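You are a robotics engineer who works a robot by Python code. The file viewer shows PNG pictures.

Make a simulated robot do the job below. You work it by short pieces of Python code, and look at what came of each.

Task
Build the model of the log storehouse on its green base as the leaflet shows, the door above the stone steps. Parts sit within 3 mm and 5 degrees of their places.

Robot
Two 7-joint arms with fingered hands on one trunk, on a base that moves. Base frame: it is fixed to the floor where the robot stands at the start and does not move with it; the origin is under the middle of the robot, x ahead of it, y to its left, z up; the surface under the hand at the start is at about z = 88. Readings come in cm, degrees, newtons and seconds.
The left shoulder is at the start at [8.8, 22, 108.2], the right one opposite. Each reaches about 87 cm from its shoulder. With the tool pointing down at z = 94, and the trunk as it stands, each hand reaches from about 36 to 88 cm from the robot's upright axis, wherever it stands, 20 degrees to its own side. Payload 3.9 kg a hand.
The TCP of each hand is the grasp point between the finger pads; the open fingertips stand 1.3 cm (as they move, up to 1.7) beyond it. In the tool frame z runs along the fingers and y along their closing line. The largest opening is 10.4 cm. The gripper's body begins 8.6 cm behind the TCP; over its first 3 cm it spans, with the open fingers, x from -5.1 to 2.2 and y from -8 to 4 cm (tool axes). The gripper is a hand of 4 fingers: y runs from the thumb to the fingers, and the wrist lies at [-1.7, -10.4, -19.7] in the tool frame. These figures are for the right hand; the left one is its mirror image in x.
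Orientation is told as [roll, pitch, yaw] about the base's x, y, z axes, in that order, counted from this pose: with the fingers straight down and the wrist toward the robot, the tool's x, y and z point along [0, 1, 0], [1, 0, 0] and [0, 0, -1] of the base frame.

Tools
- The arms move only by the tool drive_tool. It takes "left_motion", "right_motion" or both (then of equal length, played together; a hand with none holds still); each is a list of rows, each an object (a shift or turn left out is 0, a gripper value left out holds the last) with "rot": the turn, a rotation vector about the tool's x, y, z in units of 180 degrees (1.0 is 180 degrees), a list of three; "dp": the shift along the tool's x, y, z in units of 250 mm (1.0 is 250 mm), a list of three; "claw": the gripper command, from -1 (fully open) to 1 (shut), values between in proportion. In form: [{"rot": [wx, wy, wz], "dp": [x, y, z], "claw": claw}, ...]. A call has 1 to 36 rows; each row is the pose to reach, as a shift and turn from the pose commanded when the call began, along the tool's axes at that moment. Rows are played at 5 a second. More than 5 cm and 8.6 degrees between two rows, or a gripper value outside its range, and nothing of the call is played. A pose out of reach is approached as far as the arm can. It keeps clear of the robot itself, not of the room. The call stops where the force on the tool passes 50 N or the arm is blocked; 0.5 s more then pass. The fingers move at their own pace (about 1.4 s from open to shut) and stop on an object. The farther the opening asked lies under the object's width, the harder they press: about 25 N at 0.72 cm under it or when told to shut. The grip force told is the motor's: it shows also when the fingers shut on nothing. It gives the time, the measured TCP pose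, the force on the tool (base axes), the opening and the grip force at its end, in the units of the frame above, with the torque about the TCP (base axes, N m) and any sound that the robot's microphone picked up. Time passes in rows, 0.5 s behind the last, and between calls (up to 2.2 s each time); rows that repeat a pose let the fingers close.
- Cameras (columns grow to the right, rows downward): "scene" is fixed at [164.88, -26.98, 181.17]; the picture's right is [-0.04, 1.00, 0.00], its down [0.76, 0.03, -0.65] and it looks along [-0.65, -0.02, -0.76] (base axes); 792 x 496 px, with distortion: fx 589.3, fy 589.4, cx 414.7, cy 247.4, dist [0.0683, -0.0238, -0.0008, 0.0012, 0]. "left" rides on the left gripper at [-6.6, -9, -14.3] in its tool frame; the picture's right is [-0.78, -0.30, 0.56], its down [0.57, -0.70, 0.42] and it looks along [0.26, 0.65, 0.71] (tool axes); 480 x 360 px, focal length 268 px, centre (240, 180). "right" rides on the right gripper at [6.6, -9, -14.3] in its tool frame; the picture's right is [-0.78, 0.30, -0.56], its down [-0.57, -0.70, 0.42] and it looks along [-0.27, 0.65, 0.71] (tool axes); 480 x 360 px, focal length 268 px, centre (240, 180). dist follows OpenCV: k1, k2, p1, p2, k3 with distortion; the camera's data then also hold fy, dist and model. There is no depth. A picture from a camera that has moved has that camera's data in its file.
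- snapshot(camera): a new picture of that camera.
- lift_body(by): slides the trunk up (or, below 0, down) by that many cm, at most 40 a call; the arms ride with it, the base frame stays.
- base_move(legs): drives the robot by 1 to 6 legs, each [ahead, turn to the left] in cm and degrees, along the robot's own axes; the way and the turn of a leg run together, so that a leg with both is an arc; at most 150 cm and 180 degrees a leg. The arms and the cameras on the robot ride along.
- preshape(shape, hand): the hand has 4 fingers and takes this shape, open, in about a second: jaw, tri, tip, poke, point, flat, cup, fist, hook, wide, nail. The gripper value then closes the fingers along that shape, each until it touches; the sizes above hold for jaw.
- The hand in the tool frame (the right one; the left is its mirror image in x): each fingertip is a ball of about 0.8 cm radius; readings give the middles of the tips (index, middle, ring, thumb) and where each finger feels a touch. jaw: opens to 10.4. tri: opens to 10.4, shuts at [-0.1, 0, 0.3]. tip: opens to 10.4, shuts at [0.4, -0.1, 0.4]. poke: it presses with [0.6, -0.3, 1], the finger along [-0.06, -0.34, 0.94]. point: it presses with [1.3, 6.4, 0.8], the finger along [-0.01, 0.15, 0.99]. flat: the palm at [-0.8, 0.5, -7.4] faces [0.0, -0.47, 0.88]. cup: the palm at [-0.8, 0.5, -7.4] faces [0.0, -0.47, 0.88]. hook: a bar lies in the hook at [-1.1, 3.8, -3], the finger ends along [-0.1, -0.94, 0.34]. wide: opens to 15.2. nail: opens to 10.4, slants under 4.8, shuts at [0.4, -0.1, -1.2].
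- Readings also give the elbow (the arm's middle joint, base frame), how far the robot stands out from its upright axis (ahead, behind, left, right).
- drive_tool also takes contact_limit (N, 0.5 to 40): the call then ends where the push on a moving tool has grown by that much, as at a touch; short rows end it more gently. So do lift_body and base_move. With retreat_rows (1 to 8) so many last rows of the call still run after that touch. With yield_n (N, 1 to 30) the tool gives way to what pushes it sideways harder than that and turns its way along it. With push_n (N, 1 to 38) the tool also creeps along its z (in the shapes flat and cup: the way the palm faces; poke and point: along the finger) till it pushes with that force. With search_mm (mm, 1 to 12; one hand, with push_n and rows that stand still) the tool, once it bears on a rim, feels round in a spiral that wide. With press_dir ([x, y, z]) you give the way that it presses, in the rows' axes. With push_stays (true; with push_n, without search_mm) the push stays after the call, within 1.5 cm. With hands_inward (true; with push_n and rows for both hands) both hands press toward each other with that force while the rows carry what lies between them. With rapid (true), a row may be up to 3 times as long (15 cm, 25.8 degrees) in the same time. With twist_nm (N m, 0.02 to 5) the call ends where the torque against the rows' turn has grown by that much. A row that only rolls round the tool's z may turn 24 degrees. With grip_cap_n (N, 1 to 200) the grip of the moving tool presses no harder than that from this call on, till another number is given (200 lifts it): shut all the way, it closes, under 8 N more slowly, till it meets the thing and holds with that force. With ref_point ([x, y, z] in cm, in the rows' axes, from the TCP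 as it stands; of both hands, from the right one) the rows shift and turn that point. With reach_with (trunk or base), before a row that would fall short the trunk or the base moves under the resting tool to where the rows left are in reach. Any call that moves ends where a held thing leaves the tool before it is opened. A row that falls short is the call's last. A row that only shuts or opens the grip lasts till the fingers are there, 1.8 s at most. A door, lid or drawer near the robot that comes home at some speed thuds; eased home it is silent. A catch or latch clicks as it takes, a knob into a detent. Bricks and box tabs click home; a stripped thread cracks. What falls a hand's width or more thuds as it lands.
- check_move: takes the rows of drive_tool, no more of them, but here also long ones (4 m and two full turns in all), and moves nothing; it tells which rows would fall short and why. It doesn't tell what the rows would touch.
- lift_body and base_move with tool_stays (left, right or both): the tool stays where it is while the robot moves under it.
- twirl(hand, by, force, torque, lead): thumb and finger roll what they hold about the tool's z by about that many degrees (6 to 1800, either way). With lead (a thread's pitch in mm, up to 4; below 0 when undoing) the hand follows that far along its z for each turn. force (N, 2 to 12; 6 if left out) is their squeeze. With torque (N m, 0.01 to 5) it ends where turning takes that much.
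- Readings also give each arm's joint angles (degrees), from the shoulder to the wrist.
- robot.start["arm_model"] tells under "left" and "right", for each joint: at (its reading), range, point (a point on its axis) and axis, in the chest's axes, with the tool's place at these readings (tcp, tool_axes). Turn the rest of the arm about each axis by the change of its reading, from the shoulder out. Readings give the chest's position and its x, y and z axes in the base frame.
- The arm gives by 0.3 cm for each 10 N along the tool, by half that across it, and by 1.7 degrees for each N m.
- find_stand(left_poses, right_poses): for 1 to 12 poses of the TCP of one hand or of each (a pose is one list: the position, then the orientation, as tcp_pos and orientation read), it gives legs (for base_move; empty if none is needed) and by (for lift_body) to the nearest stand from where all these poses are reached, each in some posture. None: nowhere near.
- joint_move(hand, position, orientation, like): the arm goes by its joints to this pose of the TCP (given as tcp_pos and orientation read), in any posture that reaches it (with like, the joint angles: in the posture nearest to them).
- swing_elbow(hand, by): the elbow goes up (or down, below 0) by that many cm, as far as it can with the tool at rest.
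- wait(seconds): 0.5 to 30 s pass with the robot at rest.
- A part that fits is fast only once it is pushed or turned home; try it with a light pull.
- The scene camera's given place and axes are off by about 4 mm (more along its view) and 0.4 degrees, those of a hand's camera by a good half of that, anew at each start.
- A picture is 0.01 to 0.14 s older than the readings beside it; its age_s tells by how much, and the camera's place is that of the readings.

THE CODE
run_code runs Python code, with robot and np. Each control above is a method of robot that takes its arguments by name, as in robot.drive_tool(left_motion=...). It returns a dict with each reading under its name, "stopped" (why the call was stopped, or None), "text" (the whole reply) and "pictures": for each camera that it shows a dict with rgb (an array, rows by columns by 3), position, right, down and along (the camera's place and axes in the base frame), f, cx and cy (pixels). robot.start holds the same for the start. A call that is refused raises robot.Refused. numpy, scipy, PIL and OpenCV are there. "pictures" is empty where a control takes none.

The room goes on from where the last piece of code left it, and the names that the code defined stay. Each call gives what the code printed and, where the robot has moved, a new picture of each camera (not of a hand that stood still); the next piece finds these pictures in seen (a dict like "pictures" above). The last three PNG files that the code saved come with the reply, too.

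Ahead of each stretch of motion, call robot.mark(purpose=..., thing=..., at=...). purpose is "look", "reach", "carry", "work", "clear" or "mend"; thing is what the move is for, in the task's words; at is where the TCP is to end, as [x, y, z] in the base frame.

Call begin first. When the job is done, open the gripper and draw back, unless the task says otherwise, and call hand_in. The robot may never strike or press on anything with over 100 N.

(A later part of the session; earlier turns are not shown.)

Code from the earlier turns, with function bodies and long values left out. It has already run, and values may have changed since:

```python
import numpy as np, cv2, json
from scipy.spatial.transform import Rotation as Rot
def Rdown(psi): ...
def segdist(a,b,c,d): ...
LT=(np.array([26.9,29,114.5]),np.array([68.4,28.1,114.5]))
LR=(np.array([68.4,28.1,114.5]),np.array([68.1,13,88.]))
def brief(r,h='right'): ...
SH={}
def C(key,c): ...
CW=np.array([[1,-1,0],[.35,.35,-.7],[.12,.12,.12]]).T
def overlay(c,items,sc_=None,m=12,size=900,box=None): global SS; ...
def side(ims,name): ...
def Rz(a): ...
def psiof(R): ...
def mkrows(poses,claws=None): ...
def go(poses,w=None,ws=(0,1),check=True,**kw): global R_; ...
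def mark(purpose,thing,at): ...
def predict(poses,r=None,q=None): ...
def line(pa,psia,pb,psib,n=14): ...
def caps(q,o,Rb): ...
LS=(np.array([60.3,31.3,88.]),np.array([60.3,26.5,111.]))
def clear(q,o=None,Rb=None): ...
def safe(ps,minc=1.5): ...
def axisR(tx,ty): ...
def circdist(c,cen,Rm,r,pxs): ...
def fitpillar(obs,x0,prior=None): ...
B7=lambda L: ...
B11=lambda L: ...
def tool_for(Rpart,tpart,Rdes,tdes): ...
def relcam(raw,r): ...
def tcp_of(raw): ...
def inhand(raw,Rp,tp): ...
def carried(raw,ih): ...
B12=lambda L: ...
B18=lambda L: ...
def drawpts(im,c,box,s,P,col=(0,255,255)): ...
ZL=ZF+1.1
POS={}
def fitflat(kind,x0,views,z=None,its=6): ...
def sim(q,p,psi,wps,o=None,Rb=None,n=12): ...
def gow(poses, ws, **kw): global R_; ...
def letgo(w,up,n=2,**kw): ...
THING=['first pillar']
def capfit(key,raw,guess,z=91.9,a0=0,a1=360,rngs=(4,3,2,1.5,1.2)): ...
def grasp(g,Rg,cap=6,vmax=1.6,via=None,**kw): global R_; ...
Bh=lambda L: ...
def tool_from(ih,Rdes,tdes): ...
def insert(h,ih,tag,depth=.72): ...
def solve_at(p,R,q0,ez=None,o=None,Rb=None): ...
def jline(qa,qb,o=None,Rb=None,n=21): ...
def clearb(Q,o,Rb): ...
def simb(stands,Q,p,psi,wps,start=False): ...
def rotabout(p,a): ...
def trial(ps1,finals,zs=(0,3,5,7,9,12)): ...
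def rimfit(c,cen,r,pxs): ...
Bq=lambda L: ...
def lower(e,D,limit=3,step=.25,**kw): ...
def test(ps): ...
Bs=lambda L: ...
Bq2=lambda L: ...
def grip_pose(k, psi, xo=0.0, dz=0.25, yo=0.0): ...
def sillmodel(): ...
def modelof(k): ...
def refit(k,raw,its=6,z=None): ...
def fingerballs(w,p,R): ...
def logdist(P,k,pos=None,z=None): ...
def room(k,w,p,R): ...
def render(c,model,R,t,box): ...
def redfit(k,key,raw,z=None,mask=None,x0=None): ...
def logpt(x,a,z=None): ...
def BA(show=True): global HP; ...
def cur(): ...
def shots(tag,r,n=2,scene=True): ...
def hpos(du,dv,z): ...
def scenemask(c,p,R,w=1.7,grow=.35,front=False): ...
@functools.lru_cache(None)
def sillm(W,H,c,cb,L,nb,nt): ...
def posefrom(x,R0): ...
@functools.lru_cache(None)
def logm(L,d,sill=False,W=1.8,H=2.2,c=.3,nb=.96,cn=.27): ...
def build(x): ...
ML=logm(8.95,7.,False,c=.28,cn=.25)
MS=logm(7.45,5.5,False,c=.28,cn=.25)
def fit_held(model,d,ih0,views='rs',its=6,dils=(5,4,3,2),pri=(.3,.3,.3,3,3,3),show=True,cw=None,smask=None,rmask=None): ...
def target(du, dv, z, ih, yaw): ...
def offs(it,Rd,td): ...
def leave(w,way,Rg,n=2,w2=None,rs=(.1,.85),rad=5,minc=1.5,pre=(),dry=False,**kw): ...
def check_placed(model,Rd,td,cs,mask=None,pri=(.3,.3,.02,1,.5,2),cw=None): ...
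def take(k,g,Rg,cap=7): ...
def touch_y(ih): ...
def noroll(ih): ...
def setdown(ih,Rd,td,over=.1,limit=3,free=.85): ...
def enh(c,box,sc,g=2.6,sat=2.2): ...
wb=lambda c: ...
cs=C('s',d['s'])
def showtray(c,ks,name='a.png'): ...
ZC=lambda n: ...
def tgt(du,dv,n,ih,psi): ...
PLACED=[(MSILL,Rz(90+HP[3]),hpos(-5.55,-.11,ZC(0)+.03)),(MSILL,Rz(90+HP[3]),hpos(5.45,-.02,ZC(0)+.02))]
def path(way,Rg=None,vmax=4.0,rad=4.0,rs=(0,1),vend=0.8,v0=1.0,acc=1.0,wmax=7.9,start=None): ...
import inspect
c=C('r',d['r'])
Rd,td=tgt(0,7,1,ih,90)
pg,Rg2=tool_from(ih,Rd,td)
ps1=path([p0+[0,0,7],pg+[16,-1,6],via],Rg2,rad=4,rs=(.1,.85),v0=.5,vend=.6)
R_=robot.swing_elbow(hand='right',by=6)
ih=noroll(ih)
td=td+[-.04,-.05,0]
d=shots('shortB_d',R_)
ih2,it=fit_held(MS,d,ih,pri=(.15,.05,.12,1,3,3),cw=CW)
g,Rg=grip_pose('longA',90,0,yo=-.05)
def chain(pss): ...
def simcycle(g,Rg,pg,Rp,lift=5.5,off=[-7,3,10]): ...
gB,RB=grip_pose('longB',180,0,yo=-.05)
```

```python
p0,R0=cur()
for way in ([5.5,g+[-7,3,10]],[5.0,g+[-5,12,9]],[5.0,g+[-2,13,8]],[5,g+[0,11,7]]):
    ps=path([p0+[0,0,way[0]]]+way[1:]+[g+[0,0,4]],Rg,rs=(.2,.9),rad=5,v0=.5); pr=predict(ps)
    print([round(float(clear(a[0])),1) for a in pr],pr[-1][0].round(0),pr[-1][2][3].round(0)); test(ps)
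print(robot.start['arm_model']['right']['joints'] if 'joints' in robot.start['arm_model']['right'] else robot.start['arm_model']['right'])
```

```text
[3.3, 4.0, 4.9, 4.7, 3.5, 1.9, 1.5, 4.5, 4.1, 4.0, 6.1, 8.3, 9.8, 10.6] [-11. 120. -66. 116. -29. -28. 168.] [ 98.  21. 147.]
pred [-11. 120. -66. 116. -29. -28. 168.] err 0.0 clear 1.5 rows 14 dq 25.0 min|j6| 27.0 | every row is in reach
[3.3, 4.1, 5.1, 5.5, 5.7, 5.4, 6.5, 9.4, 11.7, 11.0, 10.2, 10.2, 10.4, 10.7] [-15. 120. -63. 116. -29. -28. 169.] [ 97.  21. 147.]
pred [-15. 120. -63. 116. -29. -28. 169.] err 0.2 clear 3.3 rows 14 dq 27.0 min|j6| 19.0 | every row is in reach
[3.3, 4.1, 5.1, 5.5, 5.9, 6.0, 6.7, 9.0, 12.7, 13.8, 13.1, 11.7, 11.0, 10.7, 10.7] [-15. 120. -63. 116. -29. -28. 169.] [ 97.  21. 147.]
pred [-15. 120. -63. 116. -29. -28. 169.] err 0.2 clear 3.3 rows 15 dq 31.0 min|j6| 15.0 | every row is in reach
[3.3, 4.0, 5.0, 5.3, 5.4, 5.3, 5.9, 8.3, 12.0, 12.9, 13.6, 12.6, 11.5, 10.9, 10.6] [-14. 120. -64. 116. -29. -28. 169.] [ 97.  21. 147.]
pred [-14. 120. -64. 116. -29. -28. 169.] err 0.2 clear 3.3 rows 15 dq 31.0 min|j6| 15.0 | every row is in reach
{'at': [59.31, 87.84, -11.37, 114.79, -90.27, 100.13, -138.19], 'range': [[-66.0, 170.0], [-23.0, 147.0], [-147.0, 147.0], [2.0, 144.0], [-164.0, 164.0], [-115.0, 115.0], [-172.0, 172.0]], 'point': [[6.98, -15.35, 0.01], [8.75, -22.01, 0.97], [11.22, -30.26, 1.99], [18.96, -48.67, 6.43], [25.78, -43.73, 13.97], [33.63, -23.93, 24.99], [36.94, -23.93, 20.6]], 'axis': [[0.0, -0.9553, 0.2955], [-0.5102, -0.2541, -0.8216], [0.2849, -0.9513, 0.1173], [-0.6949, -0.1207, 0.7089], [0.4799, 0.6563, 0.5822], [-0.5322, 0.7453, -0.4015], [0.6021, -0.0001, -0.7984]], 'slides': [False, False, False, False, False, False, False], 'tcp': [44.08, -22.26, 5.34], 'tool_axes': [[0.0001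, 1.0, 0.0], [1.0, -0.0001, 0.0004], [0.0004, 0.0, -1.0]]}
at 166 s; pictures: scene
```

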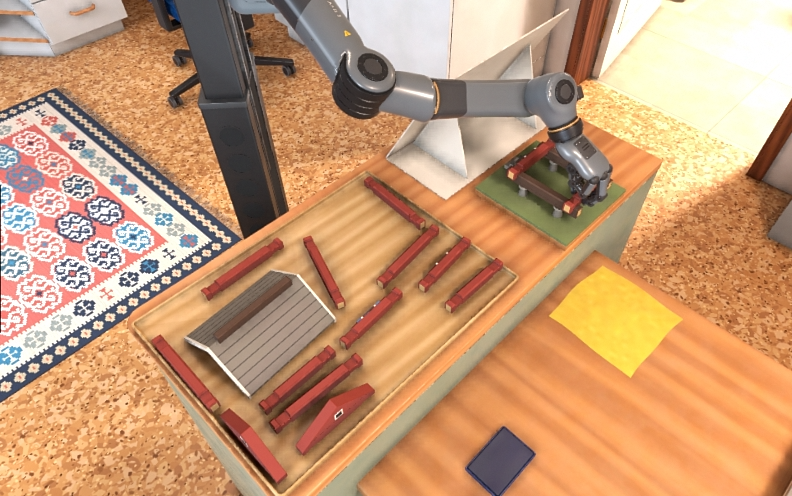

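```python
def chain(pss,q=None):
    ps=sum(pss,[]); pr=predict(ps) if q is None else predict(ps,q=q); i=0; Q=np.array([R_['right_joint angles'] if q is None else q]+[a[0] for a in pr])
    for s in pss:
        a=pr[i:i+len(s)]; Qs=Q[i:i+len(s)+1]; i+=len(s); print('  seg',len(s),'err %.1f clear %.1f'%(max(x[1] for x in a),min(clear(x[0]) for x in a)),'elbow z %.0f'%a[-1][2][3,2],a[-1][0].round(0),'dq %.0f |j6| %.0f'%(np.abs(np.diff(Qs,axis=0)).max(),np.abs(Qs[:,5]).min()))
    return Q[-1]
def simcycle(g,Rg,pg,Rp,lift=5.5,via=None,rs=(.1,.9),rs2=(.1,.85),via2=None):
    p0,R0=cur()
    a=path([p0+[0,0,lift]]+list(via)+[g+[0,0,4]],Rg,rs=rs,rad=5,v0=.5); b=path([g],Rg,vmax=1.6,start=a[-1])
    c=path([g+[0,0,7]]+(list(via2) if via2 is not None else [pg+[16,1,6]])+[pg+[4,0,4],pg+[0,0,1.8]],Rp,rad=4,rs=rs2,v0=.5,vend=.4,start=b[-1]); e=path([pg],Rp,vmax=1,start=c[-1])
    return chain([a,b,c,e])
for k,psi in [('longA',276),('longB',177),('longC',161),('longC',341),('longB',0)]:
    g,Rg=grip_pose(k,psi,0,yo=-.05); print(k,psi,room(k,2.8,g,Rg))
    for du in(-5.5,5.5):
        simcycle(g,Rg,hpos(du,0,ZC(2)+.65),Rdown(180),via=[np.array([78,50,101.]),g+[0,3,9]],rs=(.1,.8),via2=[np.array([78,46,101.])])
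```

```text
longA 276 {}
  seg 30 err 0.0 clear 3.3 elbow z 133 [  -1.   89.  -30.   88.  114.  -90. -146.] dq 21 |j6| 29
  seg 3 err 0.0 clear 15.6 elbow z 130 [   2.   83.  -32.   83.  109.  -89. -147.] dq 3 |j6| 89
  seg 19 err 0.0 clear 7.8 elbow z 126 [ 41.  60. -43.  72.  93. -51. -35.] dq 13 |j6| 50
  seg 2 err 0.0 clear 6.8 elbow z 125 [ 40.  59. -43.  70.  93. -49. -37.] dq 1 |j6| 49
  seg 30 err 0.0 clear 3.3 elbow z 133 [  -1.   89.  -30.   88.  114.  -90. -146.] dq 21 |j6| 29
  seg 3 err 0.0 clear 15.6 elbow z 130 [   2.   83.  -32.   83.  109.  -89. -147.] dq 3 |j6| 89
  seg 18 err 0.0 clear 11.6 elbow z 129 [ 26.  77. -38.  84. 105. -47. -43.] dq 13 |j6| 46
  seg 2 err 0.0 clear 11.3 elbow z 128 [ 26.  74. -39.  82. 105. -46. -44.] dq 1 |j6| 46
longB 177 {}
  seg 19 err 1.3 clear 3.3 elbow z 145 [  63.  122. -118.  128.  161.  -11.  -98.] dq 56 |j6| 8
  seg 3 err 16.8 clear 6.3 elbow z 143 [  98.  118. -144.  120.  161.  -10. -105.] dq 16 |j6| 10
  seg 18 err 6.1 clear 8.4 elbow z 137 [  78.   66. -105.   67.  146.  -32.  -55.] dq 15 |j6| 10
  seg 2 err 0.0 clear 11.5 elbow z 136 [  76.   64. -104.   64.  146.  -32.  -57.] dq 1 |j6| 32
  seg 19 err 1.3 clear 3.3 elbow z 145 [  63.  122. -118.  128.  161.  -11.  -98.] dq 56 |j6| 8
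  seg 3 err 16.8 clear 6.3 elbow z 143 [  98.  118. -144.  120.  161.  -10. -105.] dq 16 |j6| 10
  seg 15 err 5.9 clear 8.4 elbow z 140 [  77.   82. -108.   79.  151.  -32.  -66.] dq 15 |j6| 10
  seg 2 err 0.0 clear 11.8 elbow z 138 [  74.   80. -106.   77.  152.  -31.  -68.] dq 2 |j6| 31
longC 161 {}
  seg 19 err 2.3 clear 3.3 elbow z 146 [  48.  122. -144.  105.   46.   46.   12.] dq 103 |j6| 0
  seg 3 err 0.0 clear 30.9 elbow z 143 [  43.  111. -144.  102.   60.   49.    4.] dq 5 |j6| 46
  seg 20 err 0.0 clear 10.5 elbow z 132 [ 64.  66. -98.  55. -24.  37. 104.] dq 8 |j6| 33
  seg 2 err 0.0 clear 11.5 elbow z 131 [ 61.  64. -97.  53. -22.  37. 102.] dq 1 |j6| 37
  seg 19 err 2.3 clear 3.3 elbow z 146 [  48.  122. -144.  105.   46.   46.   12.] dq 103 |j6| 0
  seg 3 err 0.0 clear 30.9 elbow z 143 [  43.  111. -144.  102.   60.   49.    4.] dq 5 |j6| 46
  seg 18 err 0.0 clear 11.6 elbow z 135 [ 56.  83. -96.  70. -18.  36.  93.] dq 8 |j6| 35
  seg 2 err 0.0 clear 11.8 elbow z 134 [ 54.  81. -95.  68. -17.  35.  91.] dq 1 |j6| 35
longC 341 {}
  seg 22 err 0.0 clear 3.3 elbow z 130 [-59.  64.  16. 121.  51. -98. 165.] dq 9 |j6| 64
  seg 3 err 0.0 clear 14.5 elbow z 129 [-53.  64.   8. 116.  48. -94. 167.] dq 3 |j6| 94
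  seg 33 err 34.1 clear 5.4 elbow z 148 [-63. 144.  17.  72.  58.  38.  59.] dq 19 |j6| 0
  seg 2 err 36.7 clear 21.5 elbow z 148 [-63. 144.  17.  73.  62.  38.  56.] dq 2 |j6| 38
  seg 22 err 0.0 clear 3.3 elbow z 130 [-59.  64.  16. 121.  51. -98. 165.] dq 9 |j6| 64
  seg 3 err 0.0 clear 14.5 elbow z 129 [-53.  64.   8. 116.  48. -94. 167.] dq 3 |j6| 94
  seg 32 err 30.7 clear 7.1 elbow z 148 [-63. 138.  47.  78. 161. -30. -75.] dq 41 |j6| 14
  seg 2 err 33.9 clear 17.2 elbow z 148 [-63. 138.  48.  78. 161. -28. -77.] dq 1 |j6| 28
longB 0 {}
  seg 20 err 9.9 clear -3.6 elbow z 119 [ -18.   57.  -17.  131.   42. -112.  169.] dq 13 |j6| 64
  seg 3 err 9.0 clear -4.9 elbow z 116 [ -18.   50.  -20.  124.   33. -112.  169.] dq 3 |j6| 112
  seg 30 err 10.0 clear -4.6 elbow z 126 [ 41.  61. -44.  72.  93. -50. -35.] dq 21 |j6| 21
  seg 2 err 0.0 clear 6.9 elbow z 125 [ 41.  59. -44.  70.  93. -49. -37.] dq 1 |j6| 49
  seg 20 err 9.9 clear -3.6 elbow z 119 [ -18.   57.  -17.  131.   42. -112.  169.] dq 13 |j6| 64
  seg 3 err 9.0 clear -4.9 elbow z 116 [ -18.   50.  -20.  124.   33. -112.  169.] dq 3 |j6| 112
  seg 30 err 30.7 clear -4.6 elbow z 148 [-63. 138.  47.  78. 161. -30. -75.] dq 49 |j6| 10
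  seg 2 err 33.9 clear 17.2 elbow z 148 [-63. 138.  48.  78. 161. -28. -77.] dq 1 |j6| 28
at 166 s; pictures: none, as the robot has not moved
```

```python
g,Rg=grip_pose('longA',276,0,yo=-.05)
way=[5.5,np.array([78,50,101.]),g+[0,3,9],g+[0,0,4]]
leave(2.8,way,Rg,rs=(.1,.8),rad=5,dry=True)
THING[0]='long log'; mark('reach',THING[0],g)
leave(2.8,way,Rg,rs=(.1,.8),rad=5)
d=shots('longA_hover',R_); c=C('r',d['r']); cs=C('s',d['s'])
it=check_placed(MS,Rd,td,cs,cw=CW)
side([overlay(c,[(modelof(k),Rz(POS[k][2]),np.r_[POS[k][:2],ZL]) for k in ['longA','longB','longC']],size=800),overlay(cs,PLACED,size=700)],'a.png')
```

```text
pred [  -1.   89.  -30.   88.  114.  -90. -146.] err 0.0 clear 3.0 rows 32 dq 21.0 min|j6| 29.0 | right hand would fall short: row 28, 29, 30, 31, 32 (row 28: joint 6, 7 at its end (1 is at the shoulder); short by 0.4 cm and 63.0 degrees; another posture of the arm reaches the last pose; with reach_with the robot loo
pred q [  -1.   89.  -30.   88.  114.  -90. -146.] err 0.0 clear 3.0 rows 32 max dq 21.0
Traceback (most recent call last):
  File "code106", line 5, in <module>
    leave(2.8,way,Rg,rs=(.1,.8),rad=5)
    ~~~~~^^^^^^^^^^^^^^^^^^^^^^^^^^^^^
  File "code86", line 8, in leave
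    gow(ps,ws)
    ~~~^^^^^^^
  File "code44", line 6, in gow
    if 'every row is in reach' not in ck['text']: raise RuntimeError(ck['text'])
                                                  ^^^^^^^^^^^^^^^^^^^^^^^^^^^^^^
RuntimeError: right hand would fall short: row 28, 29, 30, 31, 32 (row 28: joint 6, 7 at its end (1 is at the shoulder); short by 0.4 cm and 63.0 degrees; another posture of the arm reaches the last pose; with reach_with the robot looks for a place from which the rows are in reach)
right fingertips at the last pose, as now bent (base frame): [[89.6, -31.6, 93.8], [88.1, -30.4, 93.9], [87.6, -27.9, 100.6], [90.7, -28.7, 93.9]]
at 166 s; pictures: scene
```

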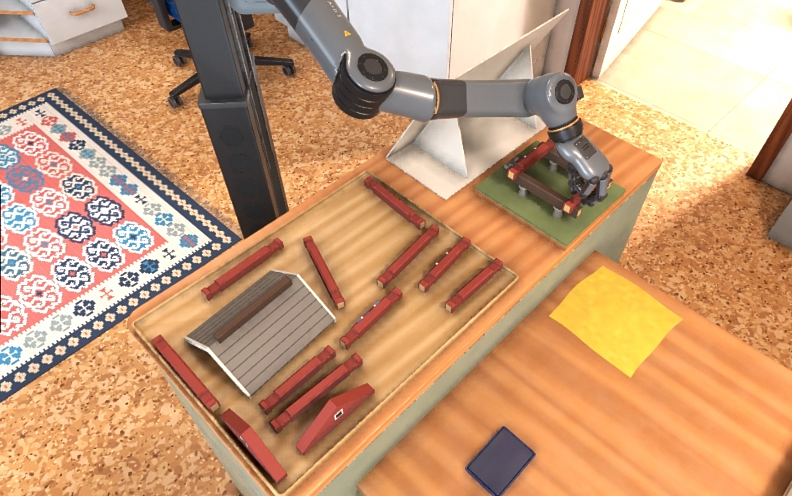

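```python
for way,rs in [([4.5,np.array([80,57,100.]),g+[0,3,8],g+[0,0,4]],(.07,.75)),([4.5,np.array([80,57,100.]),g+[0,3,8],g+[0,0,4]],(.07,.55)),([4.5,np.array([72,56,100.]),g+[0,3,8],g+[0,0,4]],(.07,.6)),([4.5,np.array([72,53,100.]),g+[0,3,8],g+[0,0,4]],(.05,.5)),([4.5,np.array([72,60,100.]),g+[0,3,8],g+[0,0,4]],(.05,.7))]:
    leave(2.8,way,Rg,rs=rs,rad=5,dry=True)
```

```text
pred [ 167.  -20.   -9.    5.  161. -112. -169.] err 176.1 clear 3.0 rows 33 dq 65.0 min|j6| 31.0 | right hand would fall short: row 20, 21, 22, 23, 24, 25, 26, 27, 28, 29, 30, 31, 32, 33 (row 20: the arm is stretched; short by 0.9 cm and 6.0 degrees; another posture of the arm reaches the last pose; with reach_with th
pred [   5.   92.  -38.   88.  117.  -87. -147.] err 5.5 clear 3.0 rows 35 dq 20.0 min|j6| 34.0 | right hand would fall short: row 20, 21, 22, 23, 24, 25, 26, 27, 28, 29, 30, 31, 32, 33, 34, 35 (row 20: the arm is stretched; short by 0.7 cm and 6.0 degrees; another posture of the arm reaches the last pose; with reach
pred [ 167.  -11.  -16.    5.  161. -112. -169.] err 177.6 clear 3.0 rows 34 dq 69.0 min|j6| 34.0 | right hand would fall short: row 20, 21, 22, 23, 24, 25, 26, 27, 28, 29, 30, 31, 32, 33, 34 (row 20: the arm is stretched; short by 0.3 cm and 3.0 degrees; another posture of the arm reaches the last pose; with reach_wit
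pred [   4.   91.  -36.   88.  116.  -88. -147.] err 2.3 clear 3.0 rows 34 dq 18.0 min|j6| 35.0 | right hand would fall short: row 21, 22, 23, 24, 25, 26, 27, 28, 29, 30, 31, 32, 33, 34 (row 21: the arm is stretched; short by 0.4 cm and 4.0 degrees; another posture of the arm reaches the last pose; with reach_with th
pred [ 167.  -20.  -12.    5.  161. -112. -169.] err 178.3 clear 3.0 rows 33 dq 65.0 min|j6| 34.0 | right hand would fall short: row 18, 19, 20, 21, 22, 23, 24, 25, 26, 27, 28 (row 18: the arm is stretched; short by 1.1 cm and 8.0 degrees; another posture of the arm reaches the last pose; with reach_with the robot look
at 166 s; pictures: scene
```

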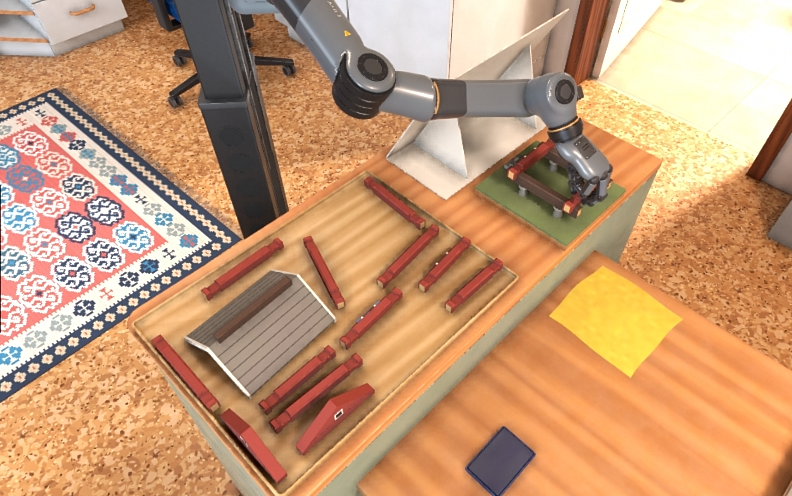

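```python
for way,rs in [([4.5,np.array([76,55,99.5]),g+[0,3,8],g+[0,0,4]],(.05,.85)),([4.5,np.array([72,54,99.5]),g+[0,2,8],g+[0,0,4]],(.05,.75)),([4.5,np.array([72,52,99.5]),g+[0,2,8],g+[0,0,4]],(.05,.7)),([4.5,np.array([72,52,99.5]),g+[0,2,8],g+[0,0,4]],(.05,.8)),([4.5,np.array([70,50,100]),g+[0,2,8],g+[0,0,4]],(.05,.65)),([4.5,np.array([78,50,101.]),g+[0,3,9],g+[0,0,4]],(.05,.7))]:
    leave(2.8,way,Rg,rs=rs,rad=5,dry=True)
```

```text
pred [   0.   90.  -31.   88.  114.  -89. -146.] err 0.0 clear 3.0 rows 31 dq 21.0 min|j6| 30.0 | every row is in reach
pred [   2.   91.  -33.   88.  115.  -89. -146.] err 0.0 clear 3.0 rows 32 dq 19.0 min|j6| 31.0 | right hand would fall short: row 28, 29, 30, 31, 32 (row 28: joint 6, 7 at its end (1 is at the shoulder); short by 0.5 cm and 59.0 degrees; another posture of the arm reaches the last pose; with reach_with the robot loo
pred [   2.   91.  -34.   88.  116.  -88. -147.] err 0.0 clear 3.0 rows 32 dq 19.0 min|j6| 31.0 | right hand would fall short: row 27, 28, 29, 30, 31, 32 (row 27: joint 6, 7 at its end (1 is at the shoulder); short by 0.3 cm and 63.0 degrees; another posture of the arm reaches the last pose; with reach_with the robot
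pred [   1.   90.  -32.   88.  115.  -89. -146.] err 0.0 clear 3.0 rows 31 dq 20.0 min|j6| 30.0 | every row is in reach
pred [   3.   91.  -35.   88.  116.  -88. -147.] err 0.0 clear 3.0 rows 33 dq 18.0 min|j6| 31.0 | every row is in reach
pred [   2.   91.  -33.   88.  115.  -89. -146.] err 0.0 clear 3.0 rows 32 dq 19.0 min|j6| 31.0 | right hand would fall short: row 27, 28, 29, 30, 31, 32 (row 27: joint 6, 7 at its end (1 is at the shoulder); short by 0.4 cm and 60.0 degrees; another posture of the arm reaches the last pose; with reach_with the robot
at 166 s; pictures: scene
```

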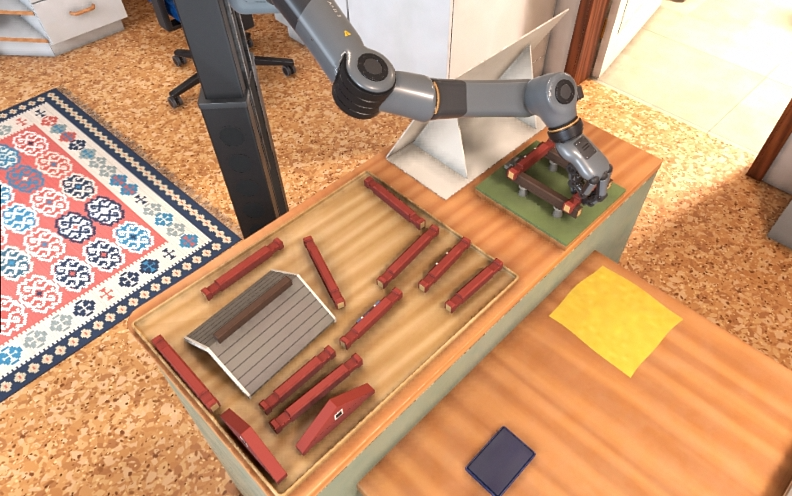

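```python
p0,R0=cur()
ps=path([p0+[0,0,4.5],np.array([78,50,101.]),g+[0,3,9],g+[0,0,4]],Rg,v0=.5,rs=(.05,.7),rad=5)
print([np.round(r['rot'],2).tolist() for r in mkrows(ps)][-9:])
```

```text
[[0.01, -0.0, -0.89], [0.01, 0.0, -0.93], [0.01, 0.0, -0.98], [-0.01, -0.0, 0.98], [-0.01, -0.0, 0.96], [-0.01, -0.0, 0.96], [-0.01, -0.0, 0.96], [-0.01, -0.0, 0.96], [-0.01, -0.0, 0.96]]
at 166 s; pictures: none, as the robot has not moved
```

```python
def mkrows(poses,claws=None):
    p0,R0=cur(); rows=[]; last=np.zeros(3)
    for i,(p,R) in enumerate(poses):
        rv=Rot.from_matrix(R0.T@R).as_rotvec(); a=np.linalg.norm(rv)
        if a>1e-3:
            alt=rv*(a-2*np.pi)/a
            if np.linalg.norm(alt-last)<np.linalg.norm(rv-last): rv=alt
        last=rv
        row={'dp':[float(a) for a in R0.T@(p-p0)/25],'rot':[float(a) for a in rv/np.pi]}
        if claws is not None: row['claw']=float(claws[i])
        rows.append(row)
    return rows
print([np.round(r['rot'],2).tolist() for r in mkrows(ps)][-9:])
for way,rs in [([4.5,np.array([76,55,99.5]),g+[0,3,8],g+[0,0,4]],(.05,.85)),([4.5,np.array([72,54,99.5]),g+[0,2,8],g+[0,0,4]],(.05,.75)),([4.5,np.array([72,52,99.5]),g+[0,2,8],g+[0,0,4]],(.05,.7)),([5.5,np.array([78,50,101.]),g+[0,3,9],g+[0,0,4]],(.1,.8))]:
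    leave(2.8,way,Rg,rs=rs,rad=5,dry=True)
```

```text
[[0.01, -0.0, -0.89], [0.01, 0.0, -0.93], [0.01, 0.0, -0.98], [0.01, 0.0, -1.02], [0.01, 0.0, -1.04], [0.01, 0.0, -1.04], [0.01, 0.0, -1.04], [0.01, 0.0, -1.04], [0.01, 0.0, -1.04]]
pred [   0.   90.  -31.   88.  114.  -89. -146.] err 0.0 clear 3.0 rows 31 dq 21.0 min|j6| 30.0 | every row is in reach
pred [   2.   91.  -33.   88.  115.  -89. -146.] err 0.0 clear 3.0 rows 32 dq 19.0 min|j6| 31.0 | every row is in reach
pred [   2.   91.  -34.   88.  116.  -88. -147.] err 0.0 clear 3.0 rows 32 dq 19.0 min|j6| 31.0 | every row is in reach
pred [  -1.   89.  -30.   88.  114.  -90. -146.] err 0.0 clear 3.0 rows 32 dq 21.0 min|j6| 29.0 | every row is in reach
at 166 s; pictures: scene
```

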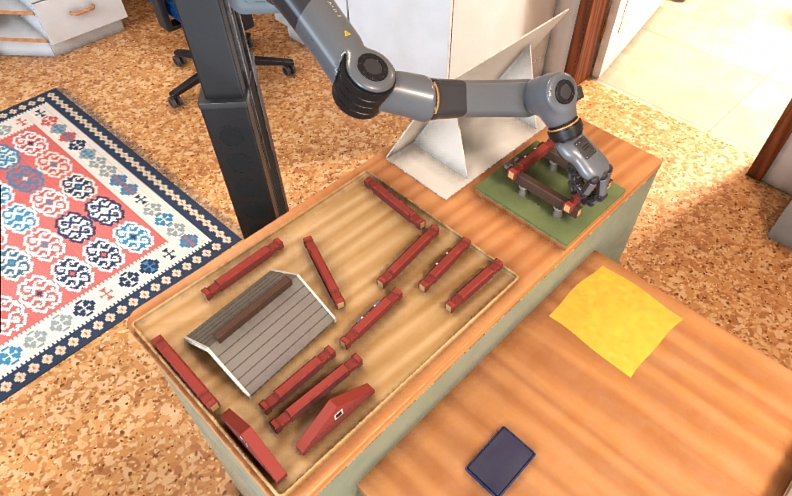

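```python
THING[0]='long log'; mark('reach',THING[0],g)
leave(2.8,[5.0,np.array([72,53,100.]),g+[0,2,8],g+[0,0,4]],Rg,rs=(.07,.78),rad=5)
d=shots('longA_hover',R_); c=C('r',d['r']); cs=C('s',d['s'])
it=check_placed(MS,Rd,td,cs,cw=CW)
side([overlay(c,[(modelof(k),Rz(POS[k][2]),np.r_[POS[k][:2],ZL]) for k in ['longA','longB','longC']],size=800),overlay(cs,PLACED,size=700)],'a.png')
```

```text
pred q [   1.   90.  -31.   88.  114.  -89. -146.] err 0.0 clear 3.0 rows 32 max dq 20.0
t 173.3 stop None | uv [86.31 38.52 94.24] ori [0.0, -0.3, -126.2] psi 276.4 F [-0.1, -0.2, 1.0] w 2.84 gf 0.0 
   q [-0.2, 87.7, -29.6, 86.5, 112.4, -90.2, -145.7] elbow [ 98.  23. 133.] base [38.38, -64.92, 97.4] chest [38.57, -65.24, 135.53]
   tips [[0.87, 2.15, 0.36], [-1.07, 2.1, 0.44], [-2.97, -0.77, -5.41], [-0.02, -2.3, 0.33]] {}
placed: shift [-0.14 -0.04  0.02] turn [-0.8  0.   0.5] rms 2.2
at 173 s; pictures: scene, right, a.png
```

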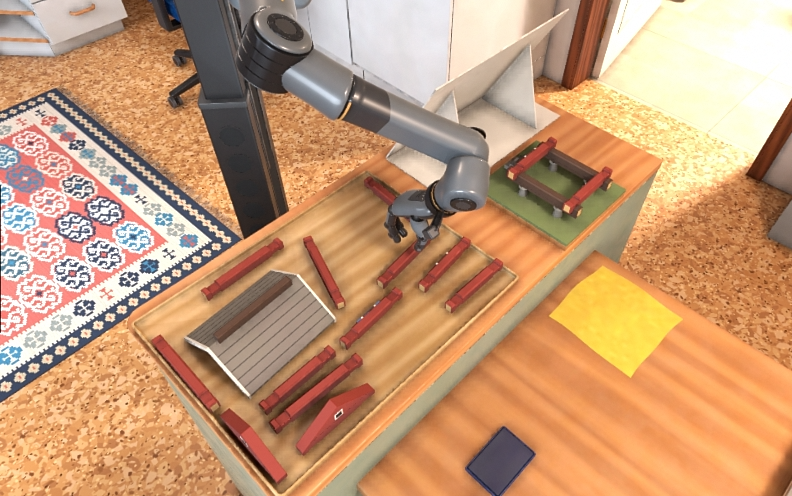

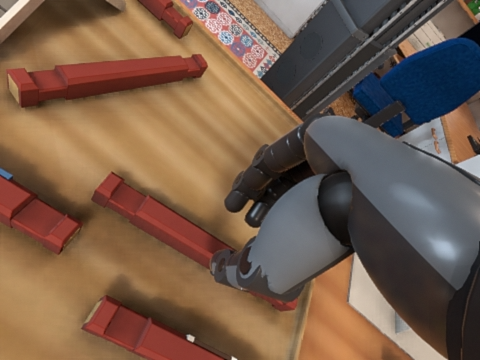

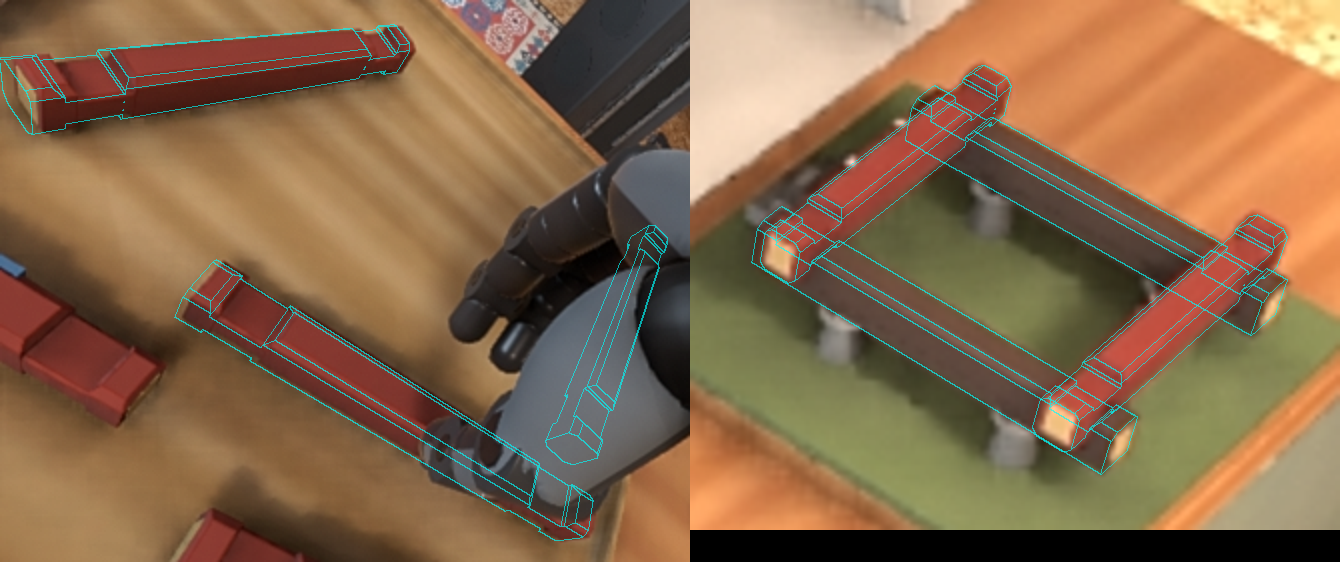

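```python
ih=take('longA',g,Rg); print(ih[1].round(2))
Rd,td=tgt(-5.5,0,2,ih,180); td=td+[-.05,-.05,0]; pg,Rg2=tool_from(ih,Rd,td); print(td,pg,psiof(Rg2))
p0,R0=cur()
ps=path([p0+[0,0,8],np.array([72,45,102.]),pg+[4,0,4.5],pg+[0,0,1.8]],Rg2,rad=4,rs=(.1,.8),v0=.5,vend=.4); test(ps)
chain([ps,path([pg],Rg2,vmax=1,start=ps[-1])])
```

```text
t 175.6 stop None | uv [86.52 38.88 90.22] ori [-0.3, 0.0, -126.1] psi 276.5 F [-0.3, -0.2, -0.2] w 1.77 gf 6.9 
   q [2.1, 81.0, -32.1, 81.0, 107.2, -89.3, -147.5] elbow [ 98.  23. 130.] base [38.38, -64.92, 97.4] chest [38.56, -65.21, 135.53]
   tips [[0.79, 1.55, 0.27], [-1.17, 1.53, 0.35], [-2.94, -0.64, -5.62], [0.0, -1.65, 0.19]] {'right_touch': [[0.82, 0.92, 0.25], [-1.1, 0.87, 0.29], None, [0.0, -0.91, 0.23]]}
   at [86.46 38.86 90.2 ] aim [86.46 38.71 90.31]
[-0.01 -0.01  0.5 ]
[46.01455029 48.78020654 96.25      ] [46.00697651 48.76357128 96.75071972] 180.04695983487824
pred [ 40.  60. -43.  71.  93. -50. -36.] err 0.0 clear 7.8 rows 20 dq 12.0 min|j6| 48.0 | every row is in reach
  seg 20 err 0.0 clear 7.8 elbow z 126 [ 40.  60. -43.  71.  93. -50. -36.] dq 12 |j6| 48
  seg 2 err 0.0 clear 6.8 elbow z 125 [ 40.  58. -44.  69.  93. -49. -38.] dq 1 |j6| 49
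at 176 s; pictures: scene, right
```

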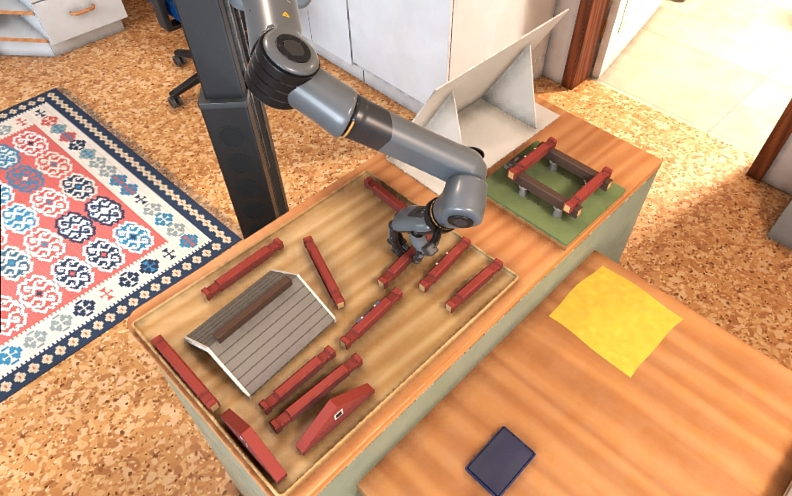

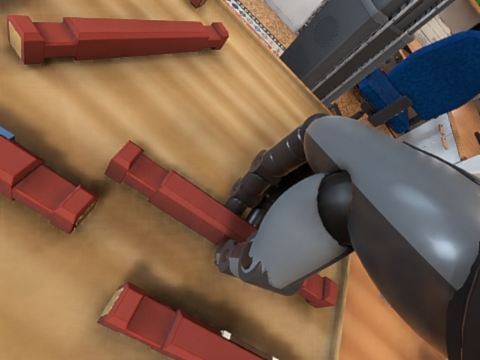

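```python
print(LT,LR,LS)
def logclear(ps,ih,half=9):
    m=9e9
    for p,R in ps:
        c0=p+R@ih[1]; a=R@ih[0][:,0]; m=min(m,min(segdist(c0-a*half,c0+a*half,*L) for L in(LT,LR,LS))-1.5)
    return round(float(m),1)
print(logclear(ps,ih)); assert logclear(ps,ih)>2.5
mark('carry',THING[0],pg)
go(safe(ps))
d=shots('longA_h',R_); ih,it=fit_held(ML,d,ih,pri=(.15,.05,.12,1,3,3),cw=CW); offs(it,Rd,td); print(touch_y(ih))
```

```text
(array([ 26.9,  29. , 114.5]), array([ 68.4,  28.1, 114.5])) (array([ 68.4,  28.1, 114.5]), array([68.1, 13. , 88. ])) (array([60.3, 31.3, 88. ]), array([ 60.3,  26.5, 111. ]))
8.2
pred q [ 40.  60. -43.  71.  93. -50. -36.] err 0.0 clear 7.8 rows 20 max dq 12.0
t 180.1 stop None | uv [45.87 48.63 98.5 ] ori [-0.3, 0.0, 137.5] psi 180.1 F [0.2, 0.6, -0.7] w 1.64 gf 7.2 
   q [39.1, 58.9, -41.9, 71.7, 90.8, -49.9, -35.5] elbow [ 82.  28. 126.] base [38.38, -64.92, 97.4] chest [38.46, -65.07, 136.03]
   tips [[0.78, 1.48, 0.39], [-1.17, 1.53, 0.35], [-2.95, -0.49, -6.36], [0.0, -1.65, 0.19]] {'right_touch': [[0.78, 0.82, 0.32], [-1.1, 0.86, 0.28], None, [-0.01, -0.88, 0.26]]} torque [0.02, -0.02, -0.02]
fit change (tool axes) [-0.12 -0.05  0.05  4.52 -0.62  1.79] rms 2.2 in tool [-0.14 -0.06  0.55]
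part - place: shift [-0.07 -0.06  1.76] turn about u,v,z [ 0.7 -4.6 -1.8]
-0.031250000000000014
at 180 s; pictures: scene, right, a.png
```

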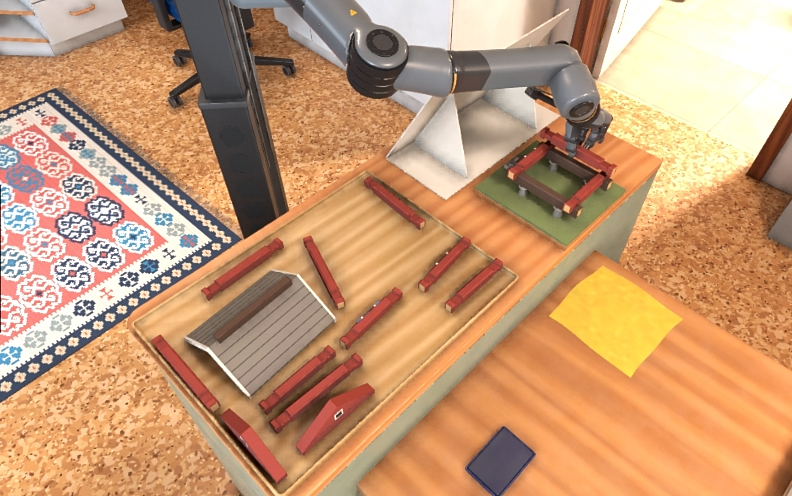

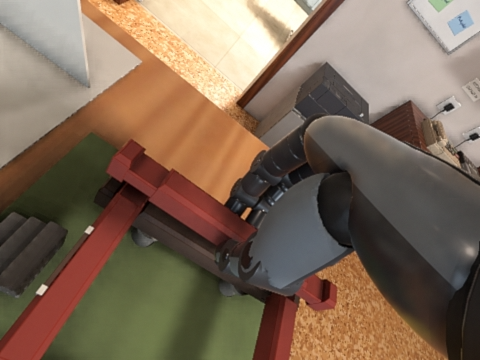

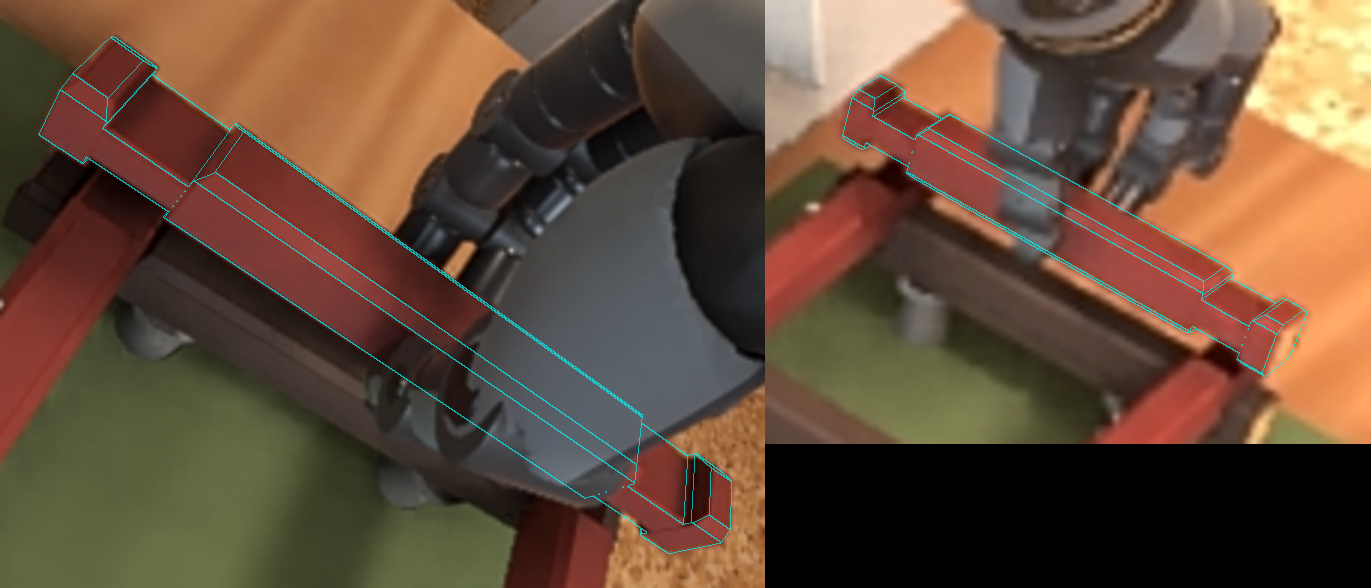

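```python
dg=SH['longA_grip']; ih_g0=inhand(dg['r'],Rz(POS['longA'][2]),np.r_[POS['longA'][:2],ZL])
ihg,itg=fit_held(ML,dg,ih_g0,views='r',pri=(.15,.05,.12,1,3,3),cw=CW,show=False) if 's' in dg else fit_held(ML,dict(dg,s=d['s']),ih_g0,views='r',pri=(.15,.05,.12,1,3,3),cw=CW,show=False)
ihr,itr=fit_held(ML,d,noroll(ih_g0),views='r',pri=(.15,.05,.12,1,3,3),cw=CW,show=False); offs(itr,Rd,td)
ihs,its_=fit_held(ML,d,noroll(ih_g0),views='s',pri=(.15,.05,.12,1,3,3),cw=CW,show=False); offs(its_,Rd,td)
c=C('r',d['r']); overlay(c,PLACED+[it],3,box=(0,100,400,360)).save('a.png')
```

```text
fit change (tool axes) [-0.11 -0.04  0.16 -0.1  -1.69  1.26] rms 2.2 in tool [-0.12  0.06  0.66]
fit change (tool axes) [-0.11 -0.16  0.03  4.25 -0.66  1.76] rms 2.2 in tool [-0.13 -0.06  0.53]
part - place: shift [-0.07 -0.07  1.78] turn about u,v,z [ 0.7 -4.3 -1.8]
fit change (tool axes) [-0.16 -0.13  0.11 -0.15  1.19  0.34] rms 2.5 in tool [-0.17 -0.04  0.61]
part - place: shift [-0.09 -0.03  1.7 ] turn about u,v,z [-1.1  0.1 -0.3]
at 180 s; pictures: a.png
```

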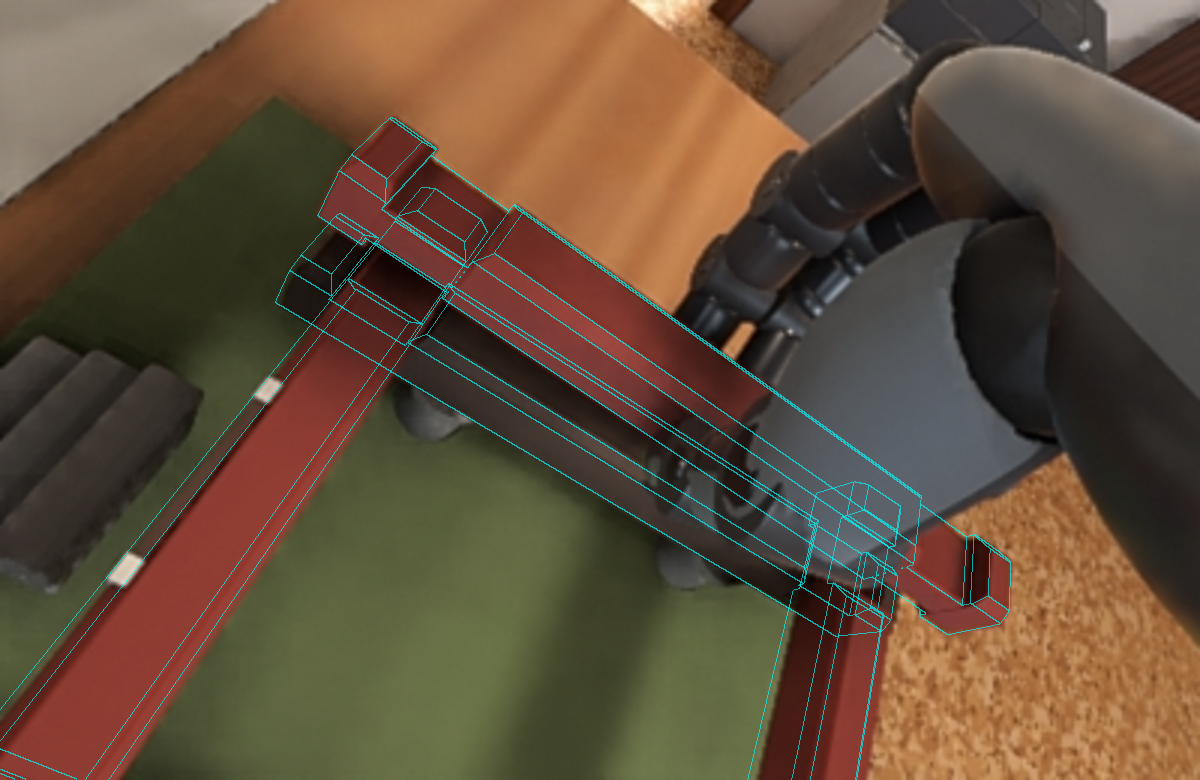

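```python
def ihmod(ih0,dx,rot):
    return Rot.from_rotvec(np.radians(rot)).as_matrix()@ih0[0],np.array(dx,float)
ih=ihmod(noroll(ih_g0),[-.15,-.04,.58],[1.5,1.0,.5])
setdown(ih,Rd,td,free=1.2)
d=shots('longA_d',R_); ih2,it=fit_held(ML,d,ih,pri=(.15,.05,.12,1,3,3),cw=CW); offs(it,Rd,td)
ih3,it3=fit_held(ML,d,ih,views='s',pri=(.15,.05,.12,1,3,3),cw=CW,show=False); offs(it3,Rd,td)
```

```text
pred q [ 37.  58. -41.  70.  92. -47. -39.] err 0.0 clear 6.6 rows 9 max dq 1.0
t 182.6 stop stopped in row 9 (right hand): the force on the tool changed by as much as was asked; the commanded pose now lies on the row's line, as far along as the tool got | uv [46.17 48.7  97.  ] ori [-1.4, -1.5, 137.9] psi 180.5 F [0.2, 1.0, 0.7] w 1.64 gf 6.9 
   q [37.3, 57.8, -41.1, 70.7, 91.1, -47.4, -38.6] elbow [ 82.  27. 125.] base [38.38, -64.92, 97.4] chest [38.46, -65.1, 136.03]
   tips [[0.78, 1.48, 0.39], [-1.17, 1.53, 0.35], [-2.97, -0.39, -6.55], [0.0, -1.65, 0.19]] {'right_touch': [[0.78, 0.85, 0.36], [-1.05, 0.89, 0.29], None, [0.05, -0.84, 0.22]]} torque [0.02, 0.01, 0.02]
tool - aim [0.14 0.05 0.25] [ 0.1 -0.  -0. ]
fit change (tool axes) [ 0.01 -0.05 -0.14  1.27  0.13  0.61] rms 2.3 in tool [-0.14 -0.09  0.44]
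part - place: shift [0.19 0.04 0.39] turn about u,v,z [-0.  -1.3 -0.7]
fit change (tool axes) [-0.14 -0.02 -0.13 -1.4   1.    0.21] rms 2.4 in tool [-0.29 -0.06  0.45]
part - place: shift [0.16 0.18 0.38] turn about u,v,z [-0.9  1.4 -0.2]
at 183 s; pictures: scene, right, a.png
```

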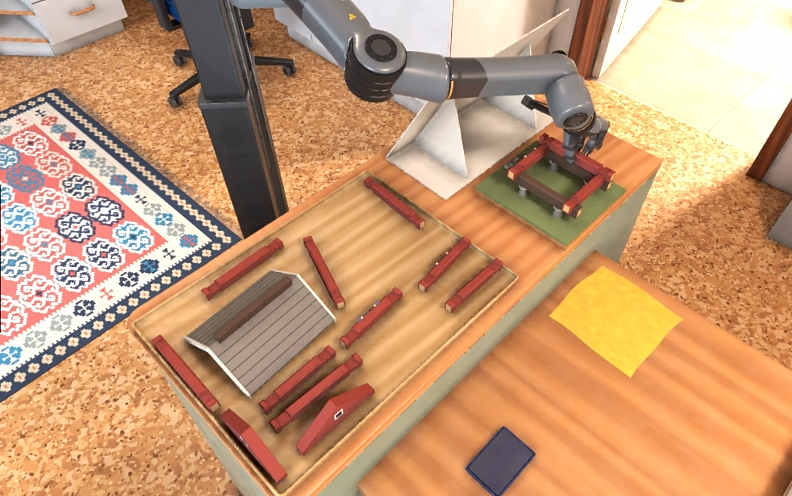

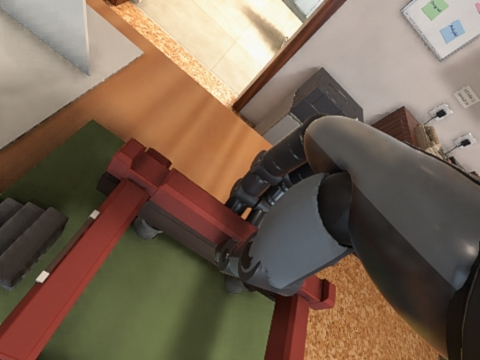

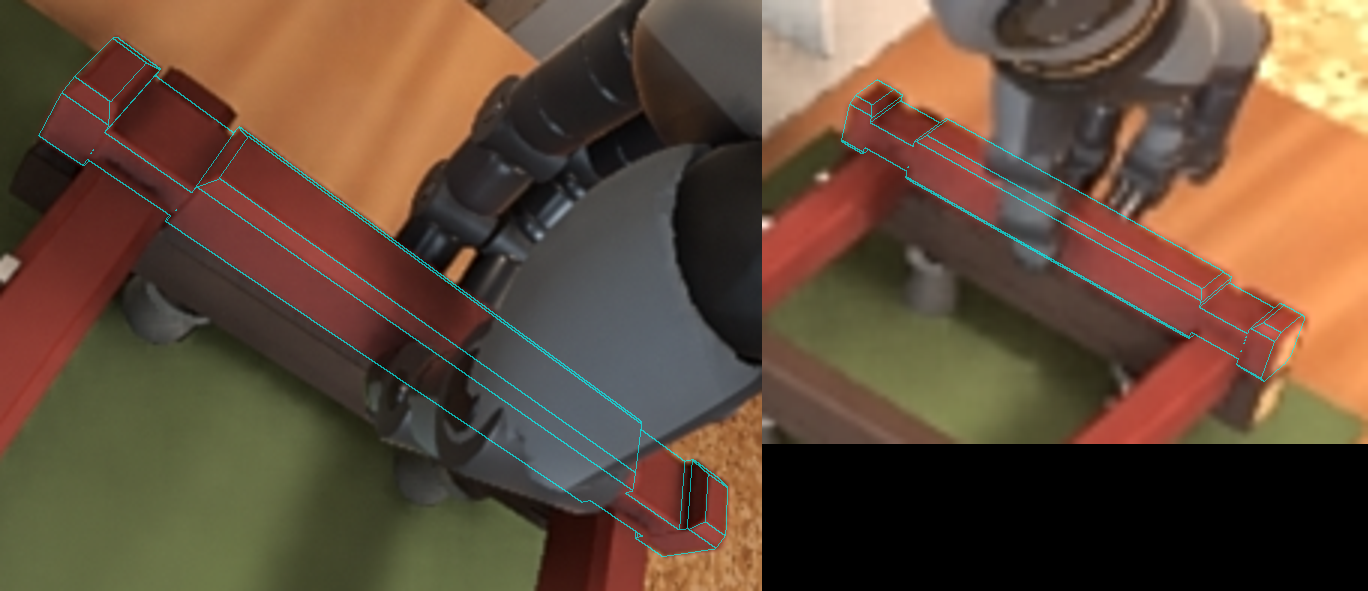

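```python
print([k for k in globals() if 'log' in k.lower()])
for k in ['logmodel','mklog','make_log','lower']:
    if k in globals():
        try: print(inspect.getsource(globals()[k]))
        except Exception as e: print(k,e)
c=C('r',d['r']); cs=C('s',d['s'])
from PIL import Image
a=Image.fromarray(d['r']['rgb']).crop((90,120,210,240)).resize((720,720),Image.BICUBIC).point(lambda v:min(255,int(255*(v/255)**.6)))
b=Image.fromarray(d['s']['rgb']).crop((520,120,630,200)).resize((990,720),Image.BICUBIC)
side([a,b],'a.png')
```

```text
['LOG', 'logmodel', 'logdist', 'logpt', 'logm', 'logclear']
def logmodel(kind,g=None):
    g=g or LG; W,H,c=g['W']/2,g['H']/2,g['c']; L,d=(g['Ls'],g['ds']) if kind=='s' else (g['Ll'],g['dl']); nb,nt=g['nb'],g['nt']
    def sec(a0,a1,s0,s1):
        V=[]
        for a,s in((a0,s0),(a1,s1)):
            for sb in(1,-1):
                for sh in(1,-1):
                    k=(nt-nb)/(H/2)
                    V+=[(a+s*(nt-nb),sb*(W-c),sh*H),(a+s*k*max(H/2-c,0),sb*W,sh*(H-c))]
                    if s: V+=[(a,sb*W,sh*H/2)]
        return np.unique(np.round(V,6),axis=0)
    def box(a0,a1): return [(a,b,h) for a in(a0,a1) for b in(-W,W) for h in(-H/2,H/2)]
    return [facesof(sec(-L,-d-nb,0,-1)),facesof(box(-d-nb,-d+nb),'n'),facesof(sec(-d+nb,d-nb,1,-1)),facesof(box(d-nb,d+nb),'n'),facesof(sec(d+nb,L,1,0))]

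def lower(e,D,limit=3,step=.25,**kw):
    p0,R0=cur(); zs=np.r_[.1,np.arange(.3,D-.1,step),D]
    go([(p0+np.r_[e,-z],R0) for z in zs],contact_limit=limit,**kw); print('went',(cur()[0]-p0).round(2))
at 183 s; pictures: a.png
```

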